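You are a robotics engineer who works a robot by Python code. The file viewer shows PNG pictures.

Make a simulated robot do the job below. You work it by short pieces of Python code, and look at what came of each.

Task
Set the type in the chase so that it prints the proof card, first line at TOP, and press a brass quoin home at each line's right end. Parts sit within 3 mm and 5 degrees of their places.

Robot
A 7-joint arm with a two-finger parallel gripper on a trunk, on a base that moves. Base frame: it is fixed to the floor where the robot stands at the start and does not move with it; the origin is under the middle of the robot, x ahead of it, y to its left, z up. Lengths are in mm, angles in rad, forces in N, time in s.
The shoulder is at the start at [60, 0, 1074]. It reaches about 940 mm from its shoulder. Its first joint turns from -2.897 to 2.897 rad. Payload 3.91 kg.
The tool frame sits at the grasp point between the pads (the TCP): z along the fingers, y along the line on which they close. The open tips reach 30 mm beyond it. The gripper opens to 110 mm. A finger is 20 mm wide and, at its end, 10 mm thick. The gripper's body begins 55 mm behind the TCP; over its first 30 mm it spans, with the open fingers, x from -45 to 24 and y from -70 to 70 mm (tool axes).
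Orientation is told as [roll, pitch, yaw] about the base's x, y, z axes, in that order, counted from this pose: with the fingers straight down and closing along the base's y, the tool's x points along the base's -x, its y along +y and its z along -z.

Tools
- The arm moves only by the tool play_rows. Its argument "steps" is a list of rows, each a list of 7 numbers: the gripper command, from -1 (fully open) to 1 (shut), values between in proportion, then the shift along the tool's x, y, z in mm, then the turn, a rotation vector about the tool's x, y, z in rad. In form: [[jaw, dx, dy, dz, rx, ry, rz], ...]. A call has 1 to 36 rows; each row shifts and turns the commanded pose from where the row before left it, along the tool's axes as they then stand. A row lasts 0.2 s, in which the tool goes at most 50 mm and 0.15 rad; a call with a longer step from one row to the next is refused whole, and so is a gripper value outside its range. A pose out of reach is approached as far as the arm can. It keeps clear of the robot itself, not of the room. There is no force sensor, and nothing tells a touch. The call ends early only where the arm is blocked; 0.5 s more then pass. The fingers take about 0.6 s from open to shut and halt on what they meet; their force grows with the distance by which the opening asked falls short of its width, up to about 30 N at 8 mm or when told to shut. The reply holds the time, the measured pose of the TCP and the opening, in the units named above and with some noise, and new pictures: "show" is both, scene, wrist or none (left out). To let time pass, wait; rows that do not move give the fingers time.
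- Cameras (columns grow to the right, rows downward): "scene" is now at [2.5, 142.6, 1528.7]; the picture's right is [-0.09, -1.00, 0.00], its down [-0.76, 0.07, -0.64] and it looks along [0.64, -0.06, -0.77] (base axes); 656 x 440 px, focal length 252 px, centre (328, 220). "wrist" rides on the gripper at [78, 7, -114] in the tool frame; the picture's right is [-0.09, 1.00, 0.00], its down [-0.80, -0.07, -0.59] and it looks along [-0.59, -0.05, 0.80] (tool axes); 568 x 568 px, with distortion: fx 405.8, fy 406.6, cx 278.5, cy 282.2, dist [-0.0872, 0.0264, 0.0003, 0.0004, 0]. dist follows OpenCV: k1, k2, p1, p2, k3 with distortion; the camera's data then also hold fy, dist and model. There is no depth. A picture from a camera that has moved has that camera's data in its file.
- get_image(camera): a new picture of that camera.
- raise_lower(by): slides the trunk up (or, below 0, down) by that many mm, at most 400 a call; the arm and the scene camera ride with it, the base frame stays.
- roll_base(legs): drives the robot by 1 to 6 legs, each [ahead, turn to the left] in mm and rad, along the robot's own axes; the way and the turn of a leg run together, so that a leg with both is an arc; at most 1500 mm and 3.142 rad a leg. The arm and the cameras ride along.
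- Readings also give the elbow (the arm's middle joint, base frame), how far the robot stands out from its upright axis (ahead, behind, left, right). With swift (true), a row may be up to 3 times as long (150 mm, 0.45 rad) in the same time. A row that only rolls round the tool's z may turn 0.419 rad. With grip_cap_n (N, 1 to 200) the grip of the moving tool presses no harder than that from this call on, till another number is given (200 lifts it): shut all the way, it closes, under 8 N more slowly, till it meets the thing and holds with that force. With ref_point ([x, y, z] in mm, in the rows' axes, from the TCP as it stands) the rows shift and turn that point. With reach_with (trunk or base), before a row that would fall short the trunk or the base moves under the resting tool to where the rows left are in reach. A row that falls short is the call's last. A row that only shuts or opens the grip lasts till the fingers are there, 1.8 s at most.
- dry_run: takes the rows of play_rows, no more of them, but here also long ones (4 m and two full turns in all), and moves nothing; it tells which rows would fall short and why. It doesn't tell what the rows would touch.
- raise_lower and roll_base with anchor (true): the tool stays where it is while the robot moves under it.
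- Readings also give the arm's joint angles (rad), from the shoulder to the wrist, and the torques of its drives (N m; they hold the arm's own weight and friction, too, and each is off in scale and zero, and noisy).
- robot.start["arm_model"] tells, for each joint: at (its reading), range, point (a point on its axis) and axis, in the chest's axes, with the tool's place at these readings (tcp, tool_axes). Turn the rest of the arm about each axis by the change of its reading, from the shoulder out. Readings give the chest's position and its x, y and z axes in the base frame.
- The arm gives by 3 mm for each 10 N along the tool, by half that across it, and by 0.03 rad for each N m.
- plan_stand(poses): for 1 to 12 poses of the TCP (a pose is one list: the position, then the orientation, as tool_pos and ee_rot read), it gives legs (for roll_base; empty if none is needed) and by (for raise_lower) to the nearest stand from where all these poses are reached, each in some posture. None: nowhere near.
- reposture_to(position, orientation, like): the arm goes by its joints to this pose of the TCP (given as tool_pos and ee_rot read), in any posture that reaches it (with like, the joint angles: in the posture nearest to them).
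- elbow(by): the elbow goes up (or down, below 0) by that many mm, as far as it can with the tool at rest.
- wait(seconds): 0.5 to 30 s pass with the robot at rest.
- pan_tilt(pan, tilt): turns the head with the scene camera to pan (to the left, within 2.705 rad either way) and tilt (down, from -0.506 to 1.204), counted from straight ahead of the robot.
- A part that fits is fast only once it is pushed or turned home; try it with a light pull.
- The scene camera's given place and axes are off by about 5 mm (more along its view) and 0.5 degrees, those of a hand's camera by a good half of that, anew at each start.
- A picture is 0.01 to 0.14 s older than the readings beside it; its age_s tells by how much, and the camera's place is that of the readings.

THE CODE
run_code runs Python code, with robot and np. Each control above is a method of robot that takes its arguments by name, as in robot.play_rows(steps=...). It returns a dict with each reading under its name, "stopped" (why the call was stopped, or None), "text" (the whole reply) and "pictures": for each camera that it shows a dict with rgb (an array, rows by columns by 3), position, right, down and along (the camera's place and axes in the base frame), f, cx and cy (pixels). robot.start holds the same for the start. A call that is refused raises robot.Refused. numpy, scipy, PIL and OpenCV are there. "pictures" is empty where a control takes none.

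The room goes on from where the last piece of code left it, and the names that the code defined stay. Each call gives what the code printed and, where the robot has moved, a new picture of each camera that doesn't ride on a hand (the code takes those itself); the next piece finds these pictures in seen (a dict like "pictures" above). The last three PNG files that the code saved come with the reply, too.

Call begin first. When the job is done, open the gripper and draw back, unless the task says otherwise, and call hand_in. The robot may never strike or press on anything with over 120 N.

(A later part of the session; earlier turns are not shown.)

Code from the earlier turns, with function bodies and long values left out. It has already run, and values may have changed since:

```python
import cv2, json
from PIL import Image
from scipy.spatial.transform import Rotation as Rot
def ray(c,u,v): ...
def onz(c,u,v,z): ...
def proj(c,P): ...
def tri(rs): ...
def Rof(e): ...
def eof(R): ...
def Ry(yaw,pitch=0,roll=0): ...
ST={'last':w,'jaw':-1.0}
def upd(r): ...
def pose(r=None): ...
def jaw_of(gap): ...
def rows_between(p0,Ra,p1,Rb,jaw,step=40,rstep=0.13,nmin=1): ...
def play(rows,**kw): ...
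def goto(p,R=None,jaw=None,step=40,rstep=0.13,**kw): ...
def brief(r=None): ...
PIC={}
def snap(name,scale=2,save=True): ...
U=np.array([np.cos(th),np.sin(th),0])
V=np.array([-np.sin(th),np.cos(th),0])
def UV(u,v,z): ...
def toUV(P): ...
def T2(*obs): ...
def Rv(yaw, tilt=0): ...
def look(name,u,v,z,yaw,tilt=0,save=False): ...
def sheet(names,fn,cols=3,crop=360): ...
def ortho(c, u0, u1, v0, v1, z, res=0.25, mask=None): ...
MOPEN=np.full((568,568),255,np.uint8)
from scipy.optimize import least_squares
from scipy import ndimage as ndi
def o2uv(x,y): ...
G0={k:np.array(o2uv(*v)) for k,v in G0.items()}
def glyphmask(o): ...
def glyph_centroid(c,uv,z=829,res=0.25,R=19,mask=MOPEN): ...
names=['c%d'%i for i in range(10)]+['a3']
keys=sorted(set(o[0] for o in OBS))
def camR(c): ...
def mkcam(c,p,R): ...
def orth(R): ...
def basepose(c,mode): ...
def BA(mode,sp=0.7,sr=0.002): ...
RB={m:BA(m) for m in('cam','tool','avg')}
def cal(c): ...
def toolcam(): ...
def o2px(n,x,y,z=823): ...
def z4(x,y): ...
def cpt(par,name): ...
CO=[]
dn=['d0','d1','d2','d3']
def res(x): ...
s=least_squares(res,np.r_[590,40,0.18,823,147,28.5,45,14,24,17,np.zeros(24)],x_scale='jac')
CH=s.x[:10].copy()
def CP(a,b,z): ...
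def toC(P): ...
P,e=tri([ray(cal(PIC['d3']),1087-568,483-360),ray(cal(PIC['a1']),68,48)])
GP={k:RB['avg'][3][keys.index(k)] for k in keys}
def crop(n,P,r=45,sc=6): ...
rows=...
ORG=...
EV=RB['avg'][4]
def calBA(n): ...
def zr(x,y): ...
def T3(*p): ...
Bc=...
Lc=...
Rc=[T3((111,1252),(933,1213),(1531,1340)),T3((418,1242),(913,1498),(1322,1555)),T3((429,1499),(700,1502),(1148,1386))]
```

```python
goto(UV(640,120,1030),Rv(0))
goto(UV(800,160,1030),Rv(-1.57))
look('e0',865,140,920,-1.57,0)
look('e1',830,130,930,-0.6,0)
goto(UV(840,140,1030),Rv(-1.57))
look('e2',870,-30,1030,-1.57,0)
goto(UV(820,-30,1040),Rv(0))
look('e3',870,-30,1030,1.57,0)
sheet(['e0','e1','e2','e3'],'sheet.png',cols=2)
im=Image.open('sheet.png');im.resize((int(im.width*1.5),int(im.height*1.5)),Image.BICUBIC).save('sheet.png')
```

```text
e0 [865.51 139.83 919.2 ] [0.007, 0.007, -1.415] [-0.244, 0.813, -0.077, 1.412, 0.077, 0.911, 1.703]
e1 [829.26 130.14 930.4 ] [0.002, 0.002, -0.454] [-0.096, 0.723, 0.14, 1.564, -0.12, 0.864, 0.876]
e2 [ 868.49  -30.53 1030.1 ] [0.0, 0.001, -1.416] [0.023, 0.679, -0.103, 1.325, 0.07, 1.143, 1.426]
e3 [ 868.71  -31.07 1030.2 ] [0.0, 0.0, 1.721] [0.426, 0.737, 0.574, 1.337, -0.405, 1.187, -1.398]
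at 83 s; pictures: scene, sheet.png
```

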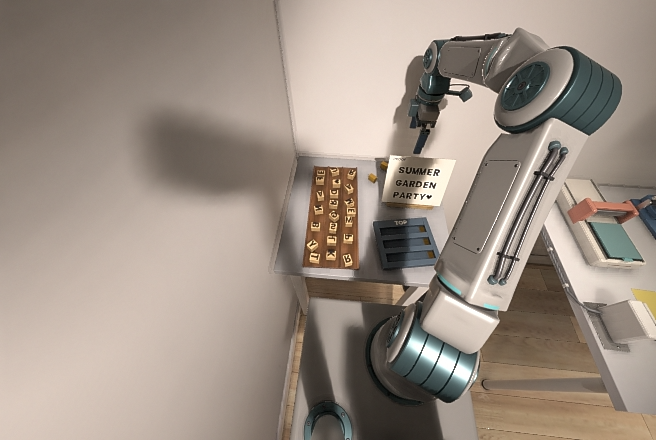

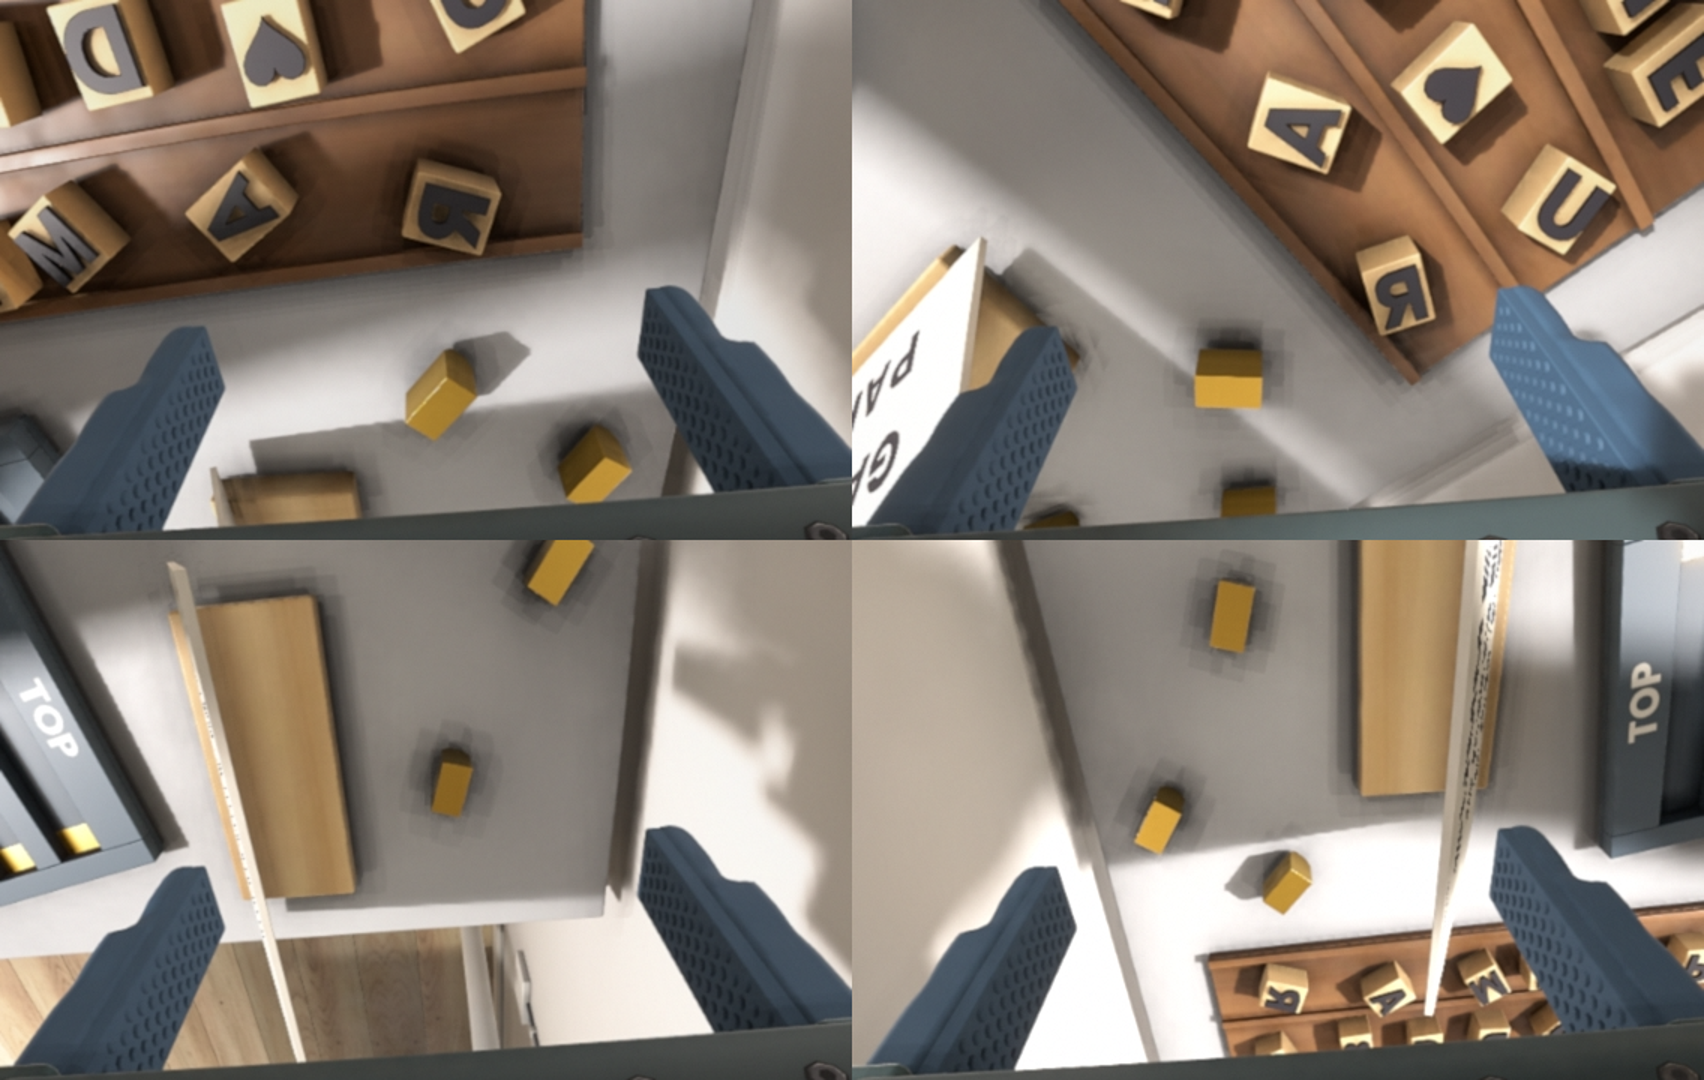

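```python
Q0={'q1':(870,75),'q2':(939,26),'q3':(885,-78)}
rows=[np.hstack([crop(n,UV(*Q0[k],815),36,7) for n in ns]) for k,ns in (('q1',('e0','e1','e3')),('q2',('e0','e2','e3')),('q3',('a4','e2','e3')))]
Image.fromarray(np.vstack(rows)).save('z.png')
goto(UV(800,150,1060),Rv(0))
goto(UV(560,190,1200),Rv(-1.57));brief()
r=upd(robot.pan_tilt(pan=0.0,tilt=0.6));c=r['pictures']['scene'];PIC['sg1']=c;c['tp']=pose()
x,y=proj(c,pose()[0]+[0,0,80])[0].astype(int)
Image.fromarray(c['rgb'][y-100:y+100,x-100:x+100]).resize((1000,1000),Image.BICUBIC).save('g1.png');print(x-100,y-100)
goto(UV(560,190,1200),Rv(0));brief()
c=robot.get_image(camera='scene')['pictures']['scene'];PIC['sg2']=c;c['tp']=pose()
Image.fromarray(c['rgb'][y-100:y+100,x-100:x+100]).resize((1000,1000),Image.BICUBIC).save('g2.png')
```

```text
e0 crop origin 260 223
e1 crop origin 219 216
e3 crop origin 252 194
e0 crop origin 363 274
e2 crop origin 339 -20
e3 crop origin 167 151
a4 crop origin 282 235
e2 crop origin 269 130
e3 crop origin 214 9
t 88.8 pos [525.6, 268.9, 1199.4] rot [0.008, 0.003, -1.42] gap 110.0 q [-0.253, -0.155, 0.236, 1.976, 0.037, 1.309, 2.039] elb [238.6, 65.1, 1453.6]
219 141
t 93.0 pos [524.4, 270.9, 1200.2] rot [0.003, 0.005, 0.152] gap 110.0 q [-0.387, -0.145, 0.124, 1.965, 0.023, 1.321, 0.494] elb [246.6, 60.6, 1456.6]
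at 93 s; pictures: scene, z.png, g1.png, g2.png
```

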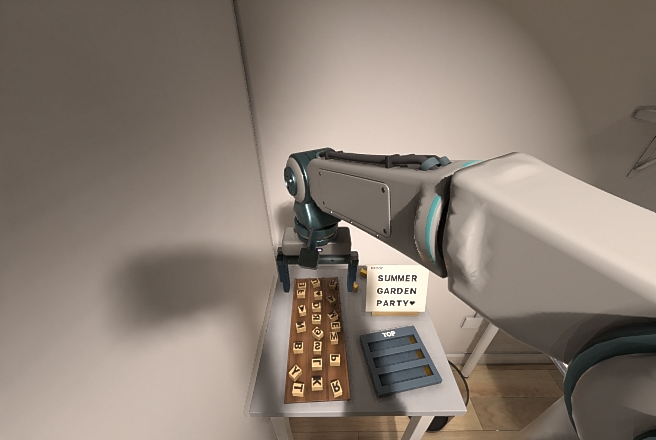

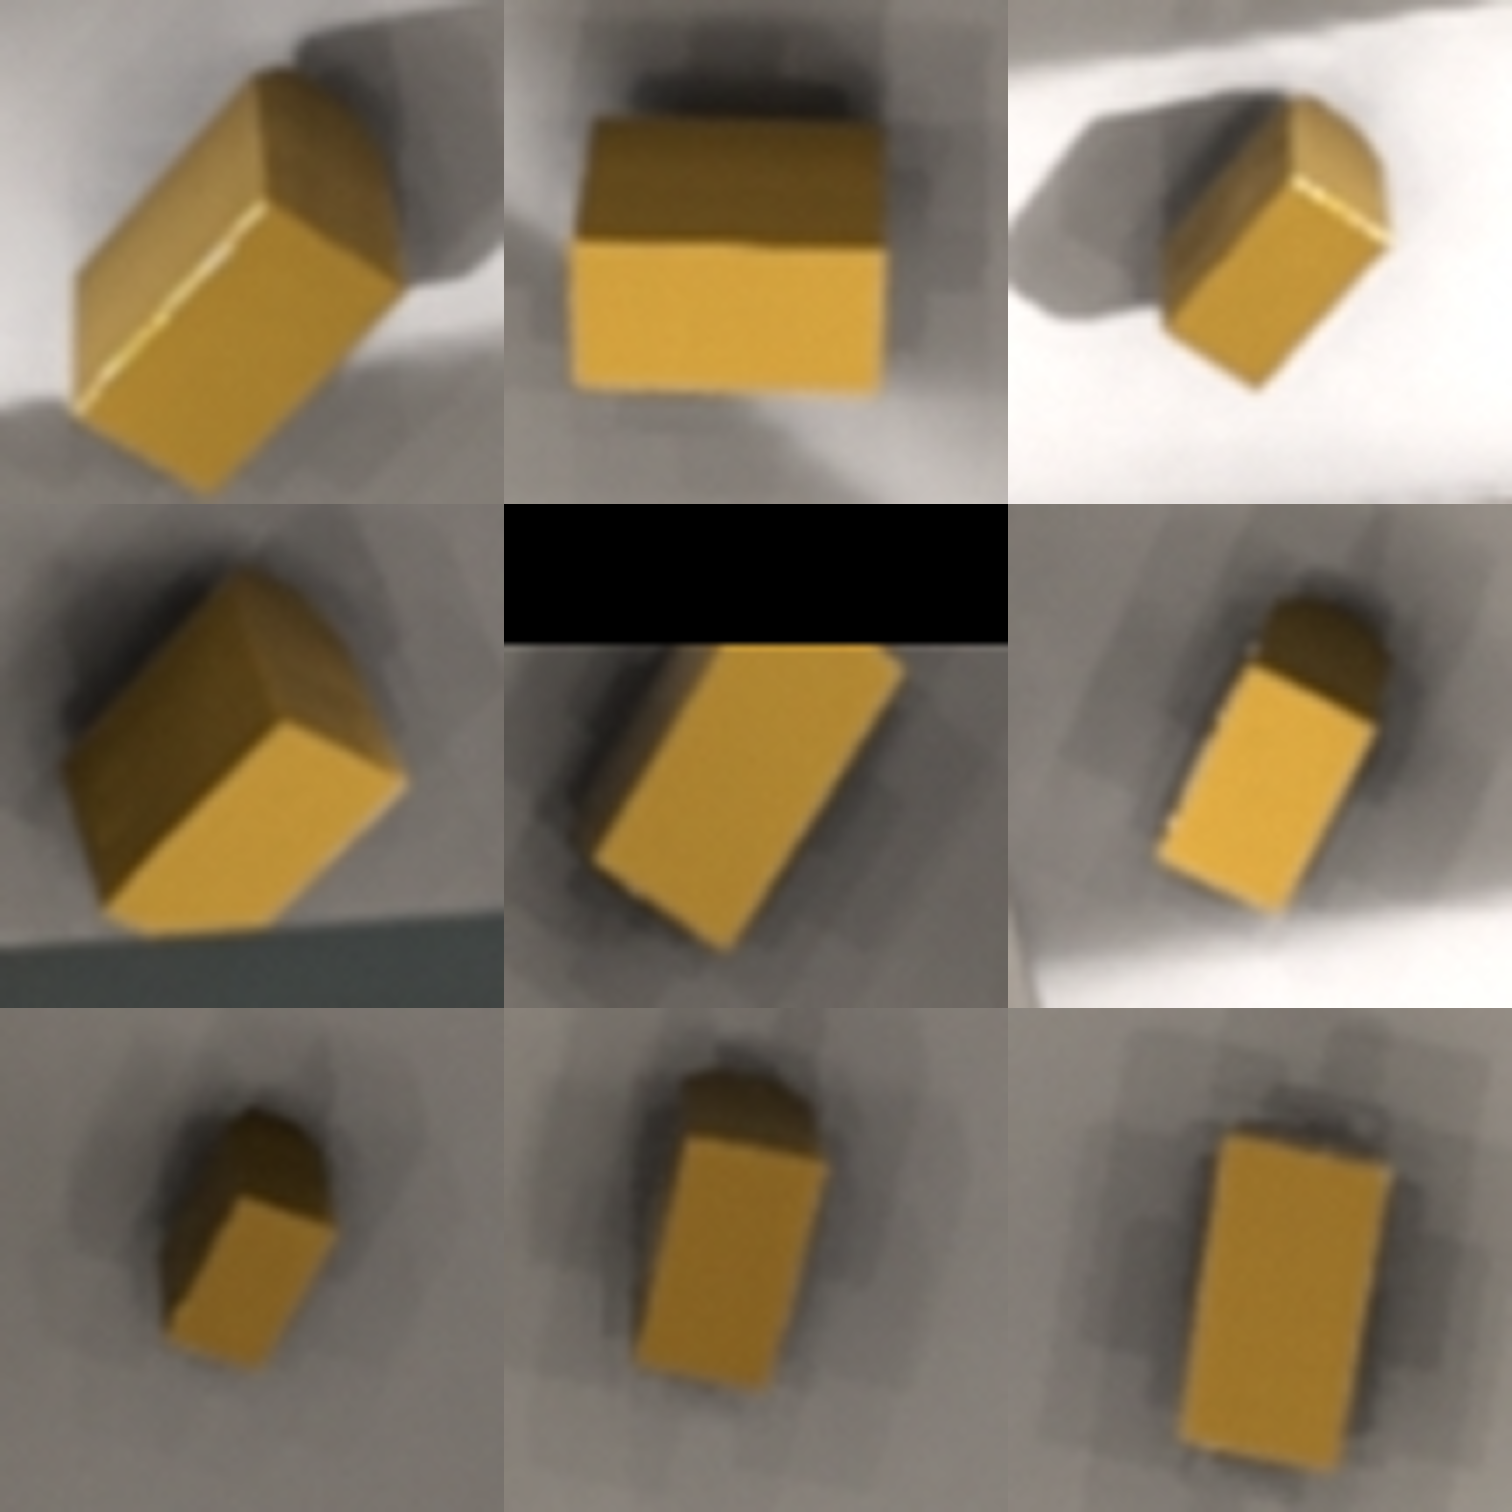

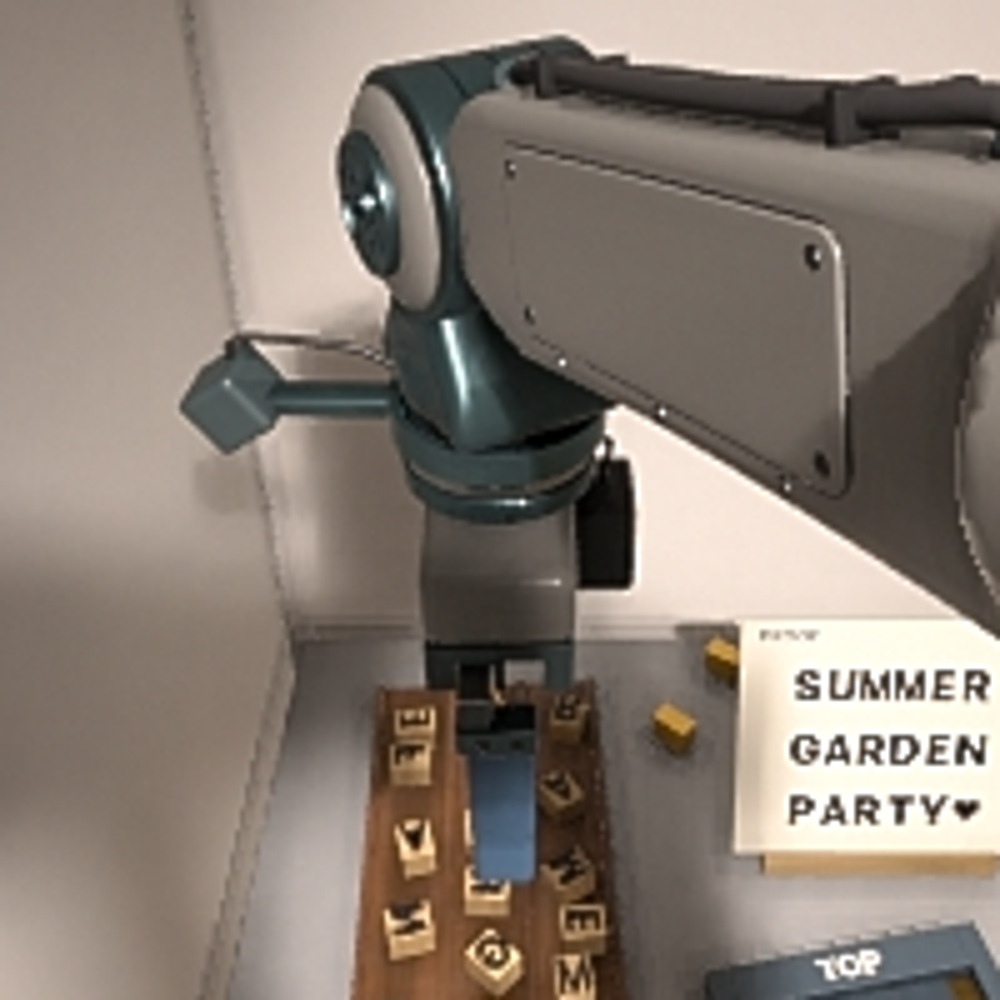

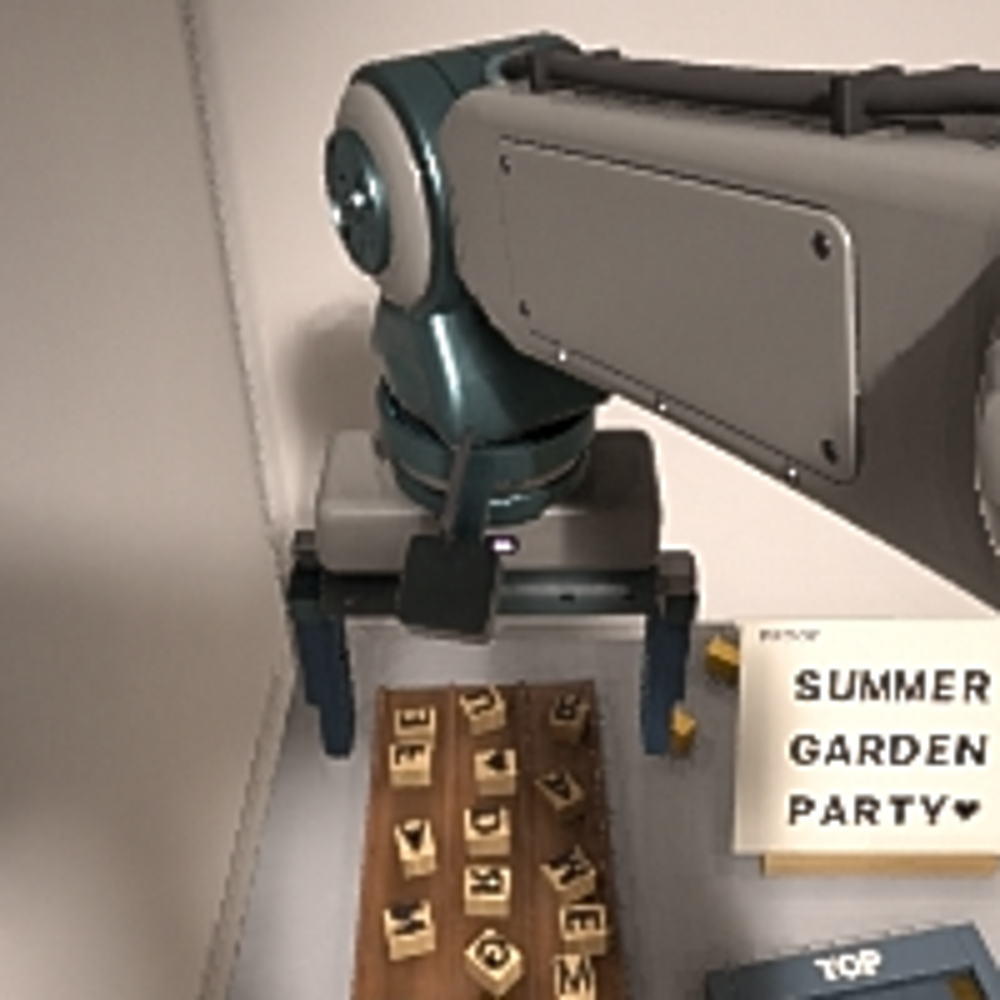

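```python
ORG={(0,0):('e0',260,223),(0,1):('e1',219,216),(0,2):('e3',252,194),(1,0):('e0',363,274),(1,1):('e2',339,-20),(1,2):('e3',167,151),(2,0):('a4',282,235),(2,1):('e2',269,130),(2,2):('e3',214,9)}
def zr(x,y):
    n,ox,oy=ORG[(y//504,x//504)];return ray(cal(PIC[n]),ox+(x%504+.5)/7-.5,oy+(y%504+.5)/7-.5)
q1=[T3((266,203),(887,247),(1257,391)),T3((73,412),(571,239),(1391,243)),T3((208,498),(574,388),(1297,178)),T3((407,289),(881,392),(1163,325))]
q2=[T3((102,909),(593,858),(1377,728)),T3((724,954),(1253,660)),T3((409,782),(907,673),(1157,853)),T3((285,718),(1278,918))]
q3=[T3((242,1196),(689,1134),(1335,1473)),T3((338,1229),(829,1162),(1178,1440)),T3((260,1372),(769,1391),(1226,1133)),T3((163,1333),(635,1361),(1392,1168))]
QP={}
for nm,C in (('q1',q1),('q2',q2),('q3',q3)):
    for c in C:print(c)
    print([np.linalg.norm(C[i][0]-C[i-1][0]).round(2) for i in range(len(C))])
    Pm=np.array([c[0] for c in C]);cen=Pm.mean(0);w_,v_=np.linalg.eigh(np.cov(Pm[:,:2].T));d=v_[:,1]
    QP[nm]=(cen,np.arctan2(d[1],d[0])%np.pi);print(nm,cen,np.degrees(QP[nm][1]))
def sh(n,x,y): return ray(cal(PIC[n]),(x%852+.5)/1.5-.5,(y%540+.5)/1.5-.5)
def onp(r,z): o,d=r;return toUV(o+d*(z-o[2])/d[2])
print('table far edge',onp(sh('e2',603,915),797),onp(sh('e2',640,560),797),onp(sh('e0',745,10),797),onp(sh('e3',1085,860),797))
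P,e=tri([sh('e2',603,915),ray(cal(PIC['a4']),381,332.5)]);print(toUV(P),e)
P,e=tri([sh('e2',175,565),sh('e3',1430,1013)]);print(toUV(P),e)
P,e=tri([sh('e3',1430,1013),ray(cal(PIC['a4']),256,253.5)]);print('card tl',toUV(P),e)
print('wall at floor',onp(sh('e2',492,1040),0),onp(sh('e2',490,930),0),onp(sh('e2',465,930),0))
P,e=tri([sh('e0',583,247),sh('e1',1413,383),sh('e3',1209,957)]);print('tray corner',toUV(P),e)
```

```text
(array([871.32,  88.54, 826.6 ]), array([0.87, 0.86, 0.45]))
(array([852.84,  68.05, 826.69]), array([0.48, 0.49, 0.43]))
(array([864.13,  57.6 , 827.3 ]), array([0.33, 0.26, 0.26]))
(array([882.91,  77.99, 825.97]), array([0.57, 0.65, 0.24]))
[np.float64(15.68), np.float64(27.59), np.float64(15.4), np.float64(27.76)]
q1 [867.8   73.05 826.64] 47.728088563047066
(array([921.53,  19.14, 826.89]), array([0.34, 0.93, 0.65]))
(array([934.81,  10.02, 824.42]), array([0.69, 0.69]))
(array([950.7 ,  32.49, 826.49]), array([0.35, 0.82, 0.81]))
(array([937.92,  41.7 , 827.09]), array([0.39, 0.39]))
[np.float64(27.88), np.float64(16.3), np.float64(27.6), np.float64(15.77)]
q2 [936.24  25.84 826.22] 54.12040837912639
(array([878.88, -58.64, 826.03]), array([0.62, 1.09, 0.51]))
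(array([894.15, -63.29, 825.82]), array([0.29, 0.94, 0.68]))
(array([886.05, -90.11, 825.98]), array([0.54, 0.86, 0.36]))
(array([870.62, -85.53, 824.16]), array([0.62, 0.77, 0.23]))
[np.float64(28.19), np.float64(15.96), np.float64(28.02), np.float64(16.19)]
q3 [882.42 -74.39 825.5 ] 72.93371926490487
table far edge [ 978.73 -179.19  797.  ] [979.98  24.64 797.  ] [978.09 203.48 797.  ] [993.59  54.94 797.  ]
[ 979.58 -177.92  798.13] [1.3070105581582618, 1.3070105581581912]
[816.48  43.81 973.58] [0.5352524988004238, 0.5352524988003744]
card tl [818.76  41.79 975.66] [1.1445687685622887, 1.144568768562444]
wall at floor [  971.19 -1061.12     0.  ] [ 970.72 -720.47    0.  ] [ 914.7  -715.77    0.  ]
tray corner [925.86 130.6  807.5 ] [1.2159186496159247, 2.0280961869077965, 1.3693302243440855]
at 93 s; pictures: none, as the robot has not moved
```

```python
from scipy.optimize import minimize
ZS=829.2;SW,SD=21.8,27.8
CAMS={n:calBA(n) for n in names}
for n in ('e0','e1'): CAMS[n]=cal(PIC[n])
def logim(c): 
    if 'lg' not in c: c['lg']=np.log(cv2.GaussianBlur(c['rgb'].astype(np.float32),(0,0),0.6)[...,1]+15)
    return c['lg']
def samp(im,px): return ndi.map_coordinates(im,[px[:,1],px[:,0]],order=1,mode='nearest')
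def rect_pts(w,d,n=12):
    t=np.linspace(-.88,.88,n);o=np.ones(n)
    P=np.r_[np.c_[t*w/2,o*d/2],np.c_[t*w/2,-o*d/2],np.c_[o*w/2,t*d/2],np.c_[-o*w/2,t*d/2]]
    N=np.r_[np.c_[0*o,o],np.c_[0*o,-o],np.c_[o,0*o],np.c_[-o,0*o]]
    return P,N
def s2w(x,Q,z):
    up=np.array([np.cos(x[2]),np.sin(x[2])]);rt=np.array([up[1],-up[0]])
    q=x[:2]+Q[:,:1]*rt+Q[:,1:2]*up
    return q[:,:1]*U+q[:,1:2]*V+np.array([0,0,z])
def rscore(x,cams,z,w,d,eps=0.5,mask=MOPEN):
    P,N=rect_pts(w,d);tot=0
    for c in cams:
        pi=proj(c,s2w(x,P-N*eps,z));po=proj(c,s2w(x,P+N*eps,z))
        m=ndi.map_coordinates(mask,[po[:,1],po[:,0]],order=0,cval=0)>0
        g=samp(logim(c),pi)-samp(logim(c),po)
        tot+=(np.clip(g,-0.1,0.6)*m).sum()
    return tot
def fit_sort(x0,cams,z=ZS,w=SW,d=SD,rng=3,arng=0.2,mask=MOPEN):
    best=max(((rscore(x0+[a,b,t],cams,z,w,d,1.0,mask),a,b,t) for a in np.arange(-rng,rng+.1,1.5) for b in np.arange(-rng,rng+.1,1.5) for t in np.arange(-arng,arng+.01,0.1)))
    x=x0+best[1:]
    for eps in (0.9,0.5):
        s=minimize(lambda y:-rscore(x+y*[1,1,0.05],cams,z,w,d,eps,mask),np.zeros(3),method='Nelder-Mead',options=dict(initial_simplex=np.r_[np.zeros((1,3)),np.eye(3)*.6],xatol=0.02,fatol=0.01))
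        x=x+s.x*[1,1,0.05]
    return x,-s.fun
PH0=dict(E1=-88,F=92,A1=-165,N=-73,B=-88,Y=-42,T=-95,U=-150,H=-87,D=-87,R1=88,G=48,S=0,L=92,K=-88,R2=160,A2=-147,M1=-57,E2=-87,M2=3,P=-87,R3=-160)
def visible(c,uv):
    px=proj(c,UV(*uv,ZS))[0];D=UV(*uv,ZS)-c['position']
    return np.hypot(D@c['right'],D@c['down'])<D@c['along'] and 3<px[0]<565 and 3<px[1]<565 and MOPEN[int(px[1]),int(px[0])]>0
SP={}
for k in G0:
    cams=[c for c in CAMS.values() if visible(c,GP[k])]
    SP[k],sc=fit_sort(np.r_[GP[k],np.radians(PH0[k])],cams,rng=4.5)
    print(k,SP[k][:2],np.degrees(SP[k][2]).round(1),len(cams),round(sc/len(cams),1))
def upright(c,x,z=ZS,R=22,res=0.17,w=SW,d=SD):
    t=np.arange(-R,R,res);xx,yy=np.meshgrid(t,-t)
    px=proj(c,s2w(x,np.c_[xx.ravel(),yy.ravel()],z)).reshape(len(t),len(t),2).astype(np.float32)
    o=cv2.remap(c['rgb'],px[...,0],px[...,1],cv2.INTER_CUBIC)
    cv2.rectangle(o,(int(round((R-w/2)/res)),int(round((R-d/2)/res))),(int(round((R+w/2)/res)),int(round((R+d/2)/res))),(0,255,0),1)
    return o
def showall():
    ims=[]
    for k in SP:
        cams=[c for c in CAMS.values() if visible(c,GP[k])]
        c=max(cams,key=lambda c:rscore(SP[k],[c],ZS,SW,SD))
        o=upright(c,SP[k]);cv2.putText(o,k,(3,22),0,0.8,(0,255,255),2);ims.append(o)
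    while len(ims)%6: ims.append(ims[0]*0)
    Image.fromarray(np.vstack([np.hstack(ims[i:i+6]) for i in range(0,len(ims),6)])).save('z.png')
showall()
```

```text
E1 [867.95 266.36] -86.4 5 13.0
F [835.22 267.19] 92.5 7 16.0
A1 [764.56 258.84] -165.2 7 19.6
N [703.52 258.32] -76.0 8 11.9
B [635.47 260.13] -87.6 7 13.8
Y [564.96 262.31] -40.5 6 19.6
T [523.85 249.96] -94.4 5 14.3
U [880.86 219.59] -155.4 5 5.5
H [827.14 205.83] -84.4 8 15.1
D [777.17 210.68] -85.4 10 14.4
R1 [730.64 209.06] 86.9 10 18.1
G [680.36 203.74] 47.6 8 19.0
S [634.84 203.  ] -2.9 8 19.7
L [587.06 203.75] 92.3 5 20.4
K [537.32 201.99] -87.6 4 13.8
R2 [875.97 152.47] 161.0 7 10.6
A2 [805.3  159.65] -147.2 7 14.5
M1 [740.24 155.47] -59.0 10 11.1
E2 [702.11 147.49] -83.7 8 17.9
M2 [664.91 154.11] 5.7 8 14.8
P [599.04 152.73] -91.2 6 16.7
R3 [525.09 151.29] -160.3 2 16.4
at 93 s; pictures: z.png
```

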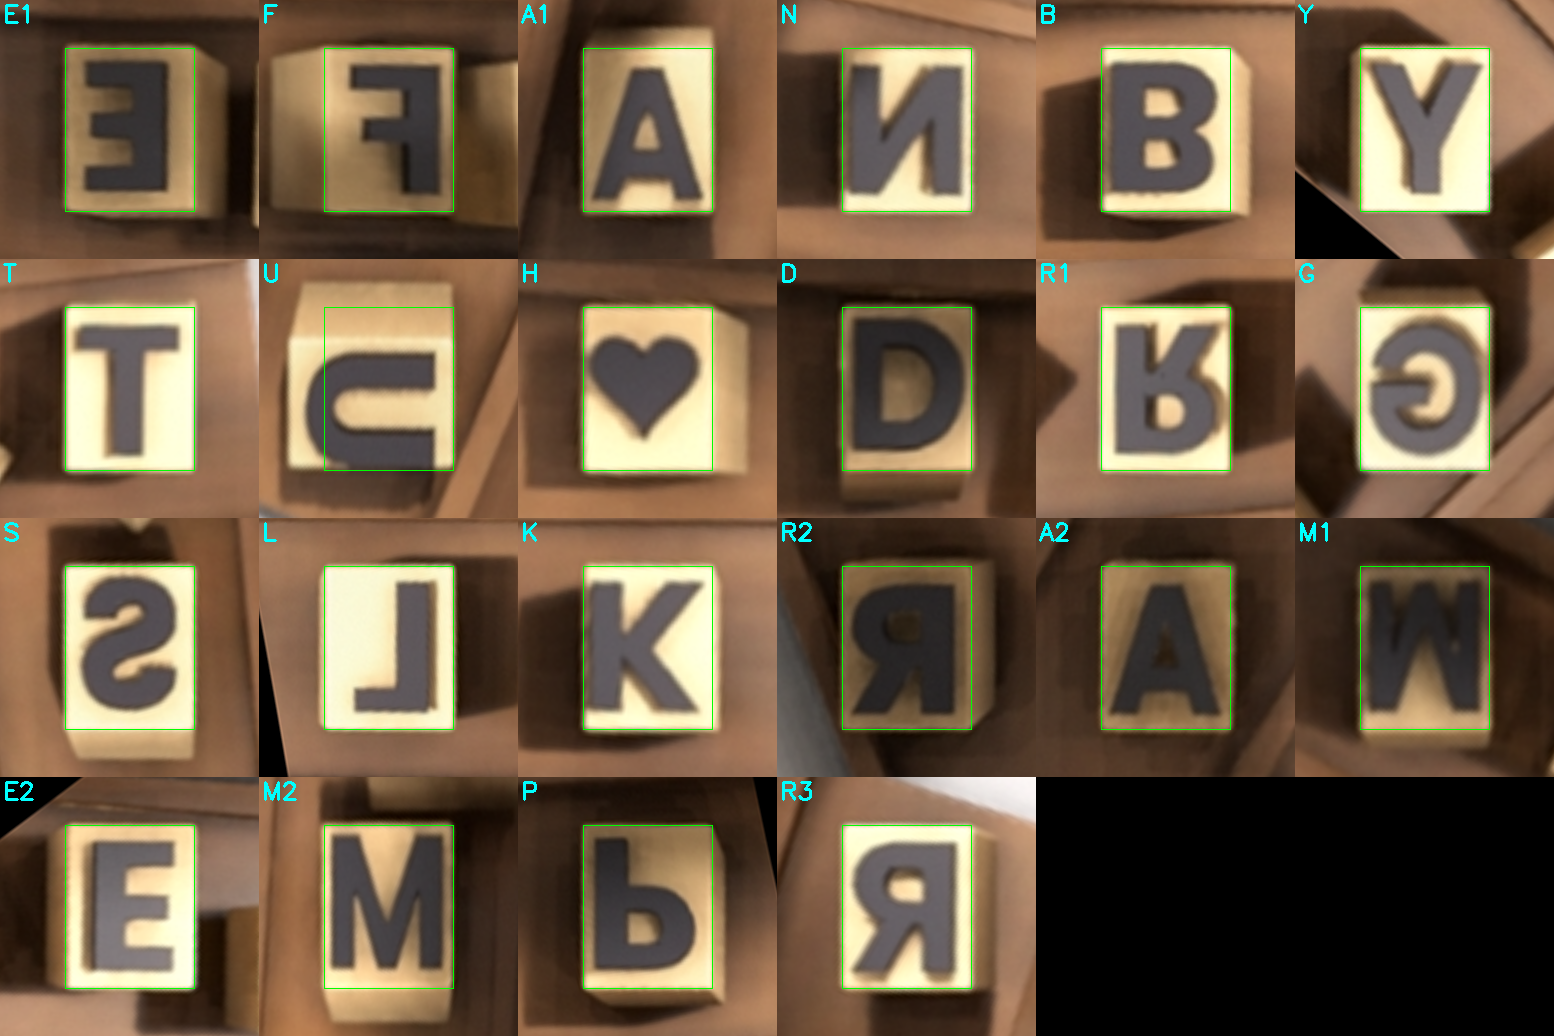

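```python
for k in ('B','D','R1','K','M1','E2','P'): SP[k][2]+=np.pi
SP['U'][2]-=np.pi/2
SP['U'],_=fit_sort(SP['U'],[c for c in CAMS.values() if visible(c,GP['U'])],rng=4.5)
for k in SP: SP[k][2]=(SP[k][2]+np.pi)%(2*np.pi)-np.pi
print(SP['U'])
def avgup(k,z=831.0,res=0.1,R=16):
    cams=[c for c in CAMS.values() if visible(c,SP[k][:2])]
    cams=sorted(cams,key=lambda c:-rscore(SP[k],[c],ZS,SW,SD))[:4]
    return np.mean([upright(c,fit_sort(SP[k],[c],rng=0,arng=0)[0],z,R,res).astype(float) for c in cams],0).astype(np.uint8)
ims=[avgup(k) for k in SP]
while len(ims)%6: ims.append(ims[0]*0)
Image.fromarray(np.vstack([np.hstack(ims[i:i+6]) for i in range(0,len(ims),6)])).save('z.png')
goto(UV(600,60,1080),Rv(0))
look('card',640,-55,1000,0,-0.45,save=True)
```

```text
[884.78 217.28   2.01]
card [ 640.61  -56.77 1000.7 ] [-0.002, -0.454, 0.147] [0.024, 0.063, -0.253, 2.475, 0.688, 0.215, -0.925]
at 96 s; pictures: scene, z.png, card.png
```

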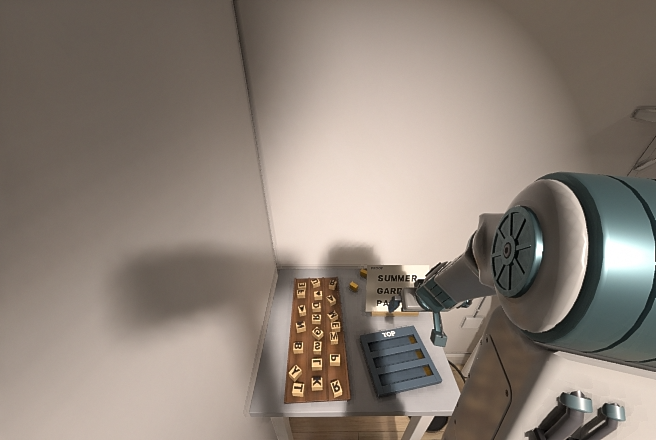

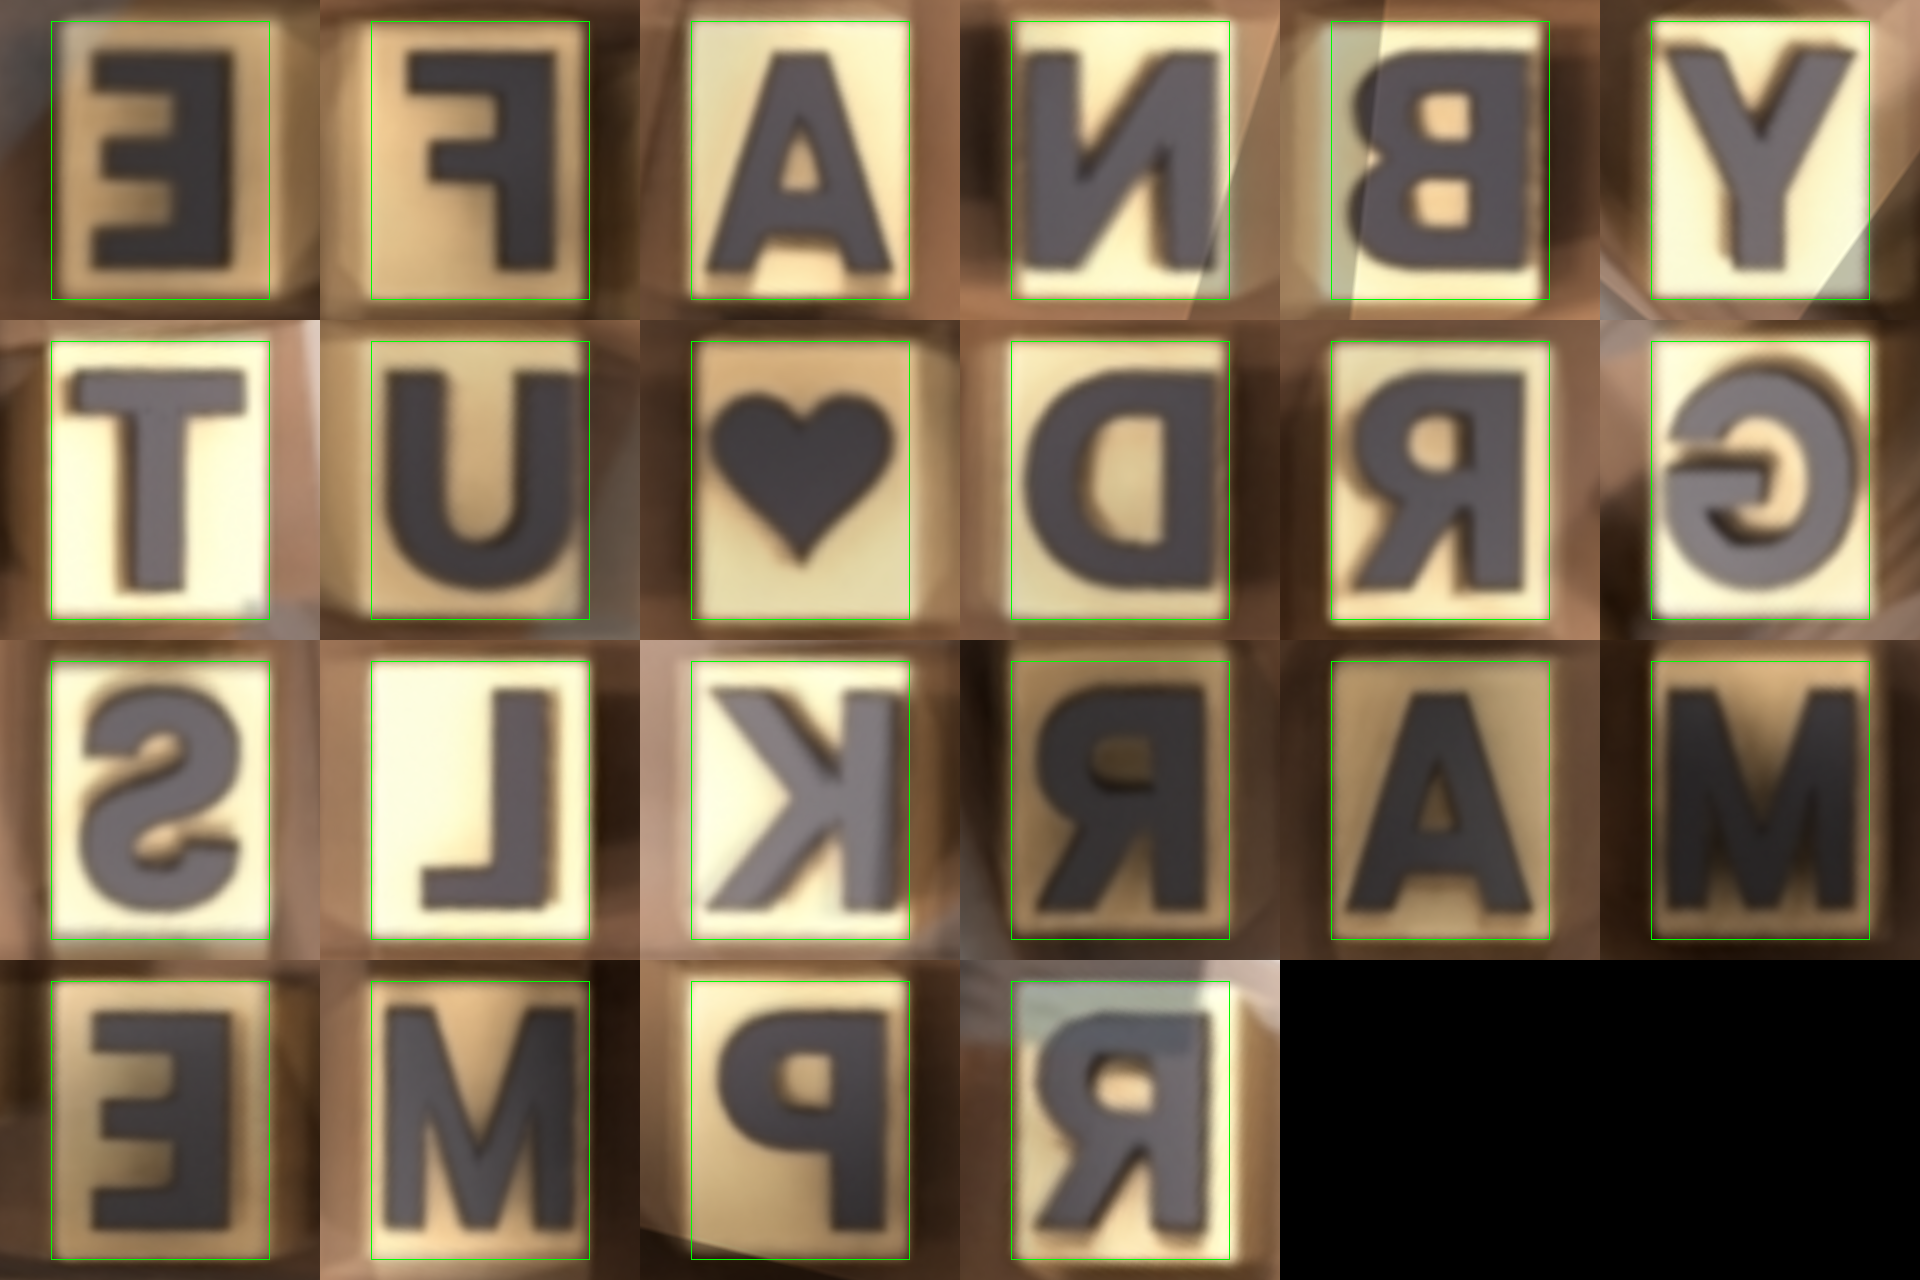

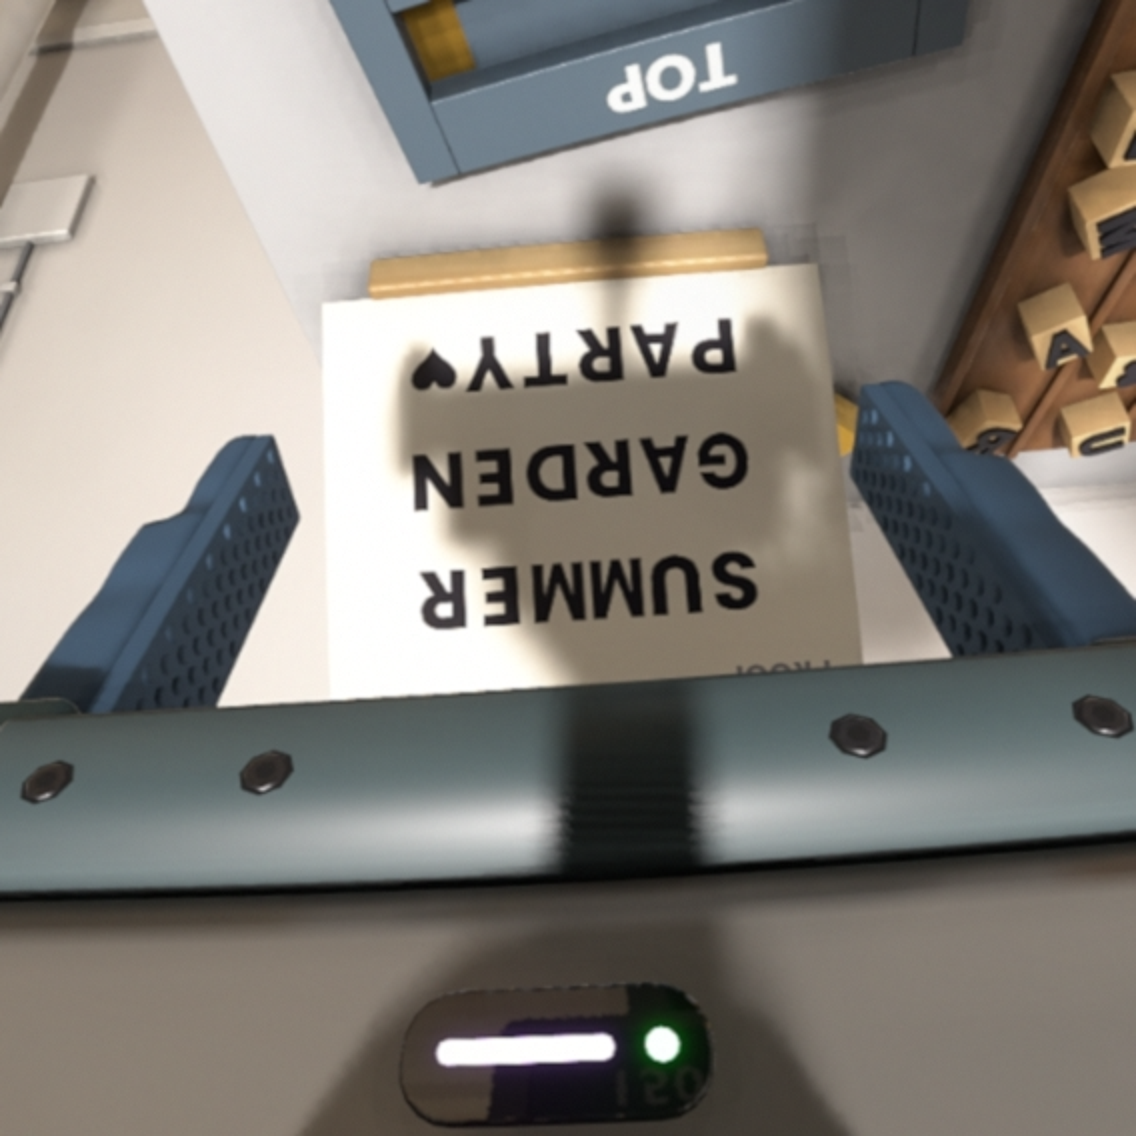

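```python
def poly(x,w,d,off=0):
    up=np.array([np.cos(x[2]),np.sin(x[2])]);rt=np.array([up[1],-up[0]])
    return np.array([x[:2]+a*w/2*rt+(off+b*d/2)*up for a,b in((-1,-1),(1,-1),(1,1),(-1,1))])
def pdist(A,B):
    f=lambda P,Q:min(-cv2.pointPolygonTest(Q.astype(np.float32),tuple(map(float,P[i]*(1-t)+P[i-1]*t)),True) for i in range(4) for t in np.linspace(0,1,8))
    return min(f(A,B),f(B,A))
def clearance(k,gap=36,skip=()):
    out=[]
    for sgn in (1,-1):
        F=poly(SP[k],20,10,sgn*(gap/2+5))
        out.append(min((pdist(F,poly(SP[j],22,28)),j) for j in SP if j!=k and j not in skip))
    return out
for k in SP: print(k,np.degrees(SP[k][2]).round(),[(round(a,1),b) for a,b in clearance(k)])
PSR=CH[2]+np.pi/2
goto(UV(600,-30,1000),Rv(0))
ST['jaw']=jaw_of(36)
goto(CP(40,0,900),Rv(PSR));brief()
for i in range(3):
    upd(robot.wait(seconds=0.5));print(toC(pose()[0]),ST['last']['ee_rot'],ST['last']['finger_gap'])
c=snap('f0')
for d in ([0,.5,0],[0,.5,0],[0,.5,0],[0,-.5,0],[0,-.5,0],[0,-.5,0],[0,0,10],[0,0,10],[0,0,-20]):
    r=play([[ST['jaw'],*d,0,0,0]]);a=toC(pose()[0]);t=r['t'];upd(robot.wait(seconds=0.5));c=snap('ft%d'%len(PIC),save=False);print(d,t,a,toC(pose()[0]),ST['last']['ee_rot'],toC(c['position']))
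```

```text
E1 -86.0 [(7.9, 'U'), (11.4, 'F')]
F 92.0 [(13.1, 'E1'), (12.0, 'E1')]
A1 -165.0 [(19.4, 'R1'), (28.4, 'D')]
N -76.0 [(9.7, 'R1'), (41.2, 'A1')]
B 92.0 [(45.0, 'Y'), (17.3, 'S')]
Y -40.0 [(19.0, 'L'), (8.3, 'T')]
T -94.0 [(5.5, 'K'), (12.6, 'Y')]
U 115.0 [(6.5, 'E1'), (26.1, 'R2')]
H -84.0 [(7.7, 'A2'), (18.4, 'F')]
D 95.0 [(9.4, 'A1'), (17.7, 'A2')]
R1 -93.0 [(8.1, 'M1'), (10.8, 'N')]
G 48.0 [(11.8, 'N'), (6.0, 'S')]
S -3.0 [(0.0, 'G'), (7.9, 'L')]
L 92.0 [(15.5, 'Y'), (8.8, 'P')]
K 92.0 [(5.3, 'T'), (7.5, 'R3')]
R2 161.0 [(23.9, 'A2'), (46.5, 'U')]
A2 -147.0 [(19.8, 'M1'), (8.1, 'H')]
M1 121.0 [(10.2, 'R1'), (26.4, 'E2')]
E2 96.0 [(12.1, 'M2'), (21.4, 'M2')]
M2 6.0 [(-2.8, 'E2'), (25.8, 'P')]
P 89.0 [(8.9, 'L'), (44.0, 'M2')]
R3 -160.0 [(39.7, 'K'), (18.3, 'K')]
t 100.9 pos [589.6, 91.3, 899.7] rot [0.0, 0.003, 1.902] gap 36.0 q [0.155, 0.353, 0.105, 2.426, -0.11, 0.365, -1.712] elb [432.5, 66.9, 1417.3]
[ 41.52   0.74 898.9 ] [0.0, 0.004, 1.9] 36.0
[ 41.58   0.62 899.  ] [0.0, 0.004, 1.9] 36.0
[ 41.58   0.62 899.  ] [0.0, 0.004, 1.9] 36.0
[0, 0.5, 0] 102.6 [ 41.58   0.62 899.  ] [ 41.58   0.62 899.  ] [0.0, 0.004, 1.9] [ 118.43   -7.73 1014.1 ]
[0, 0.5, 0] 103.6 [ 39.93  -0.19 898.8 ] [ 39.97  -0.1  898.9 ] [0.0, 0.004, 1.9] [ 118.8    -7.86 1015.  ]
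[0, 0.5, 0] 104.4 [ 39.97  -0.1  898.9 ] [ 39.97  -0.1  898.9 ] [0.0, 0.004, 1.9] [ 118.8    -7.86 1015.  ]
[0, -0.5, 0] 105.2 [ 39.97  -0.1  898.9 ] [ 40.06  -0.13 898.9 ] [0.0, 0.004, 1.9] [ 118.8    -7.86 1015.  ]
[0, -0.5, 0] 106.2 [ 40.07   0.82 899.2 ] [ 39.91   0.66 899.2 ] [0.0, 0.004, 1.9] [ 119.35   -7.2  1013.9 ]
[0, -0.5, 0] 107.0 [ 39.91   0.66 899.2 ] [ 41.78   1.5  898.7 ] [0.0, 0.004, 1.9] [ 120.43   -6.51 1012.7 ]
[0, 0, 10] 108.1 [ 41.49   0.96 889.6 ] [ 41.52   0.74 890.  ] [0.0, 0.004, 1.9] [ 119.61   -5.49 1005.2 ]
[0, 0, 10] 109.2 [ 40.93   1.48 879.4 ] [ 40.96   1.57 879.4 ] [0.0, 0.004, 1.9] [119.79  -7.14 993.7 ]
[0, 0, -20] 110.3 [ 40.53  -0.29 898.3 ] [ 40.44  -0.58 898.3 ] [0.0, 0.004, 1.9] [ 118.86   -8.93 1013.8 ]
at 111 s; pictures: scene, f0.png
```

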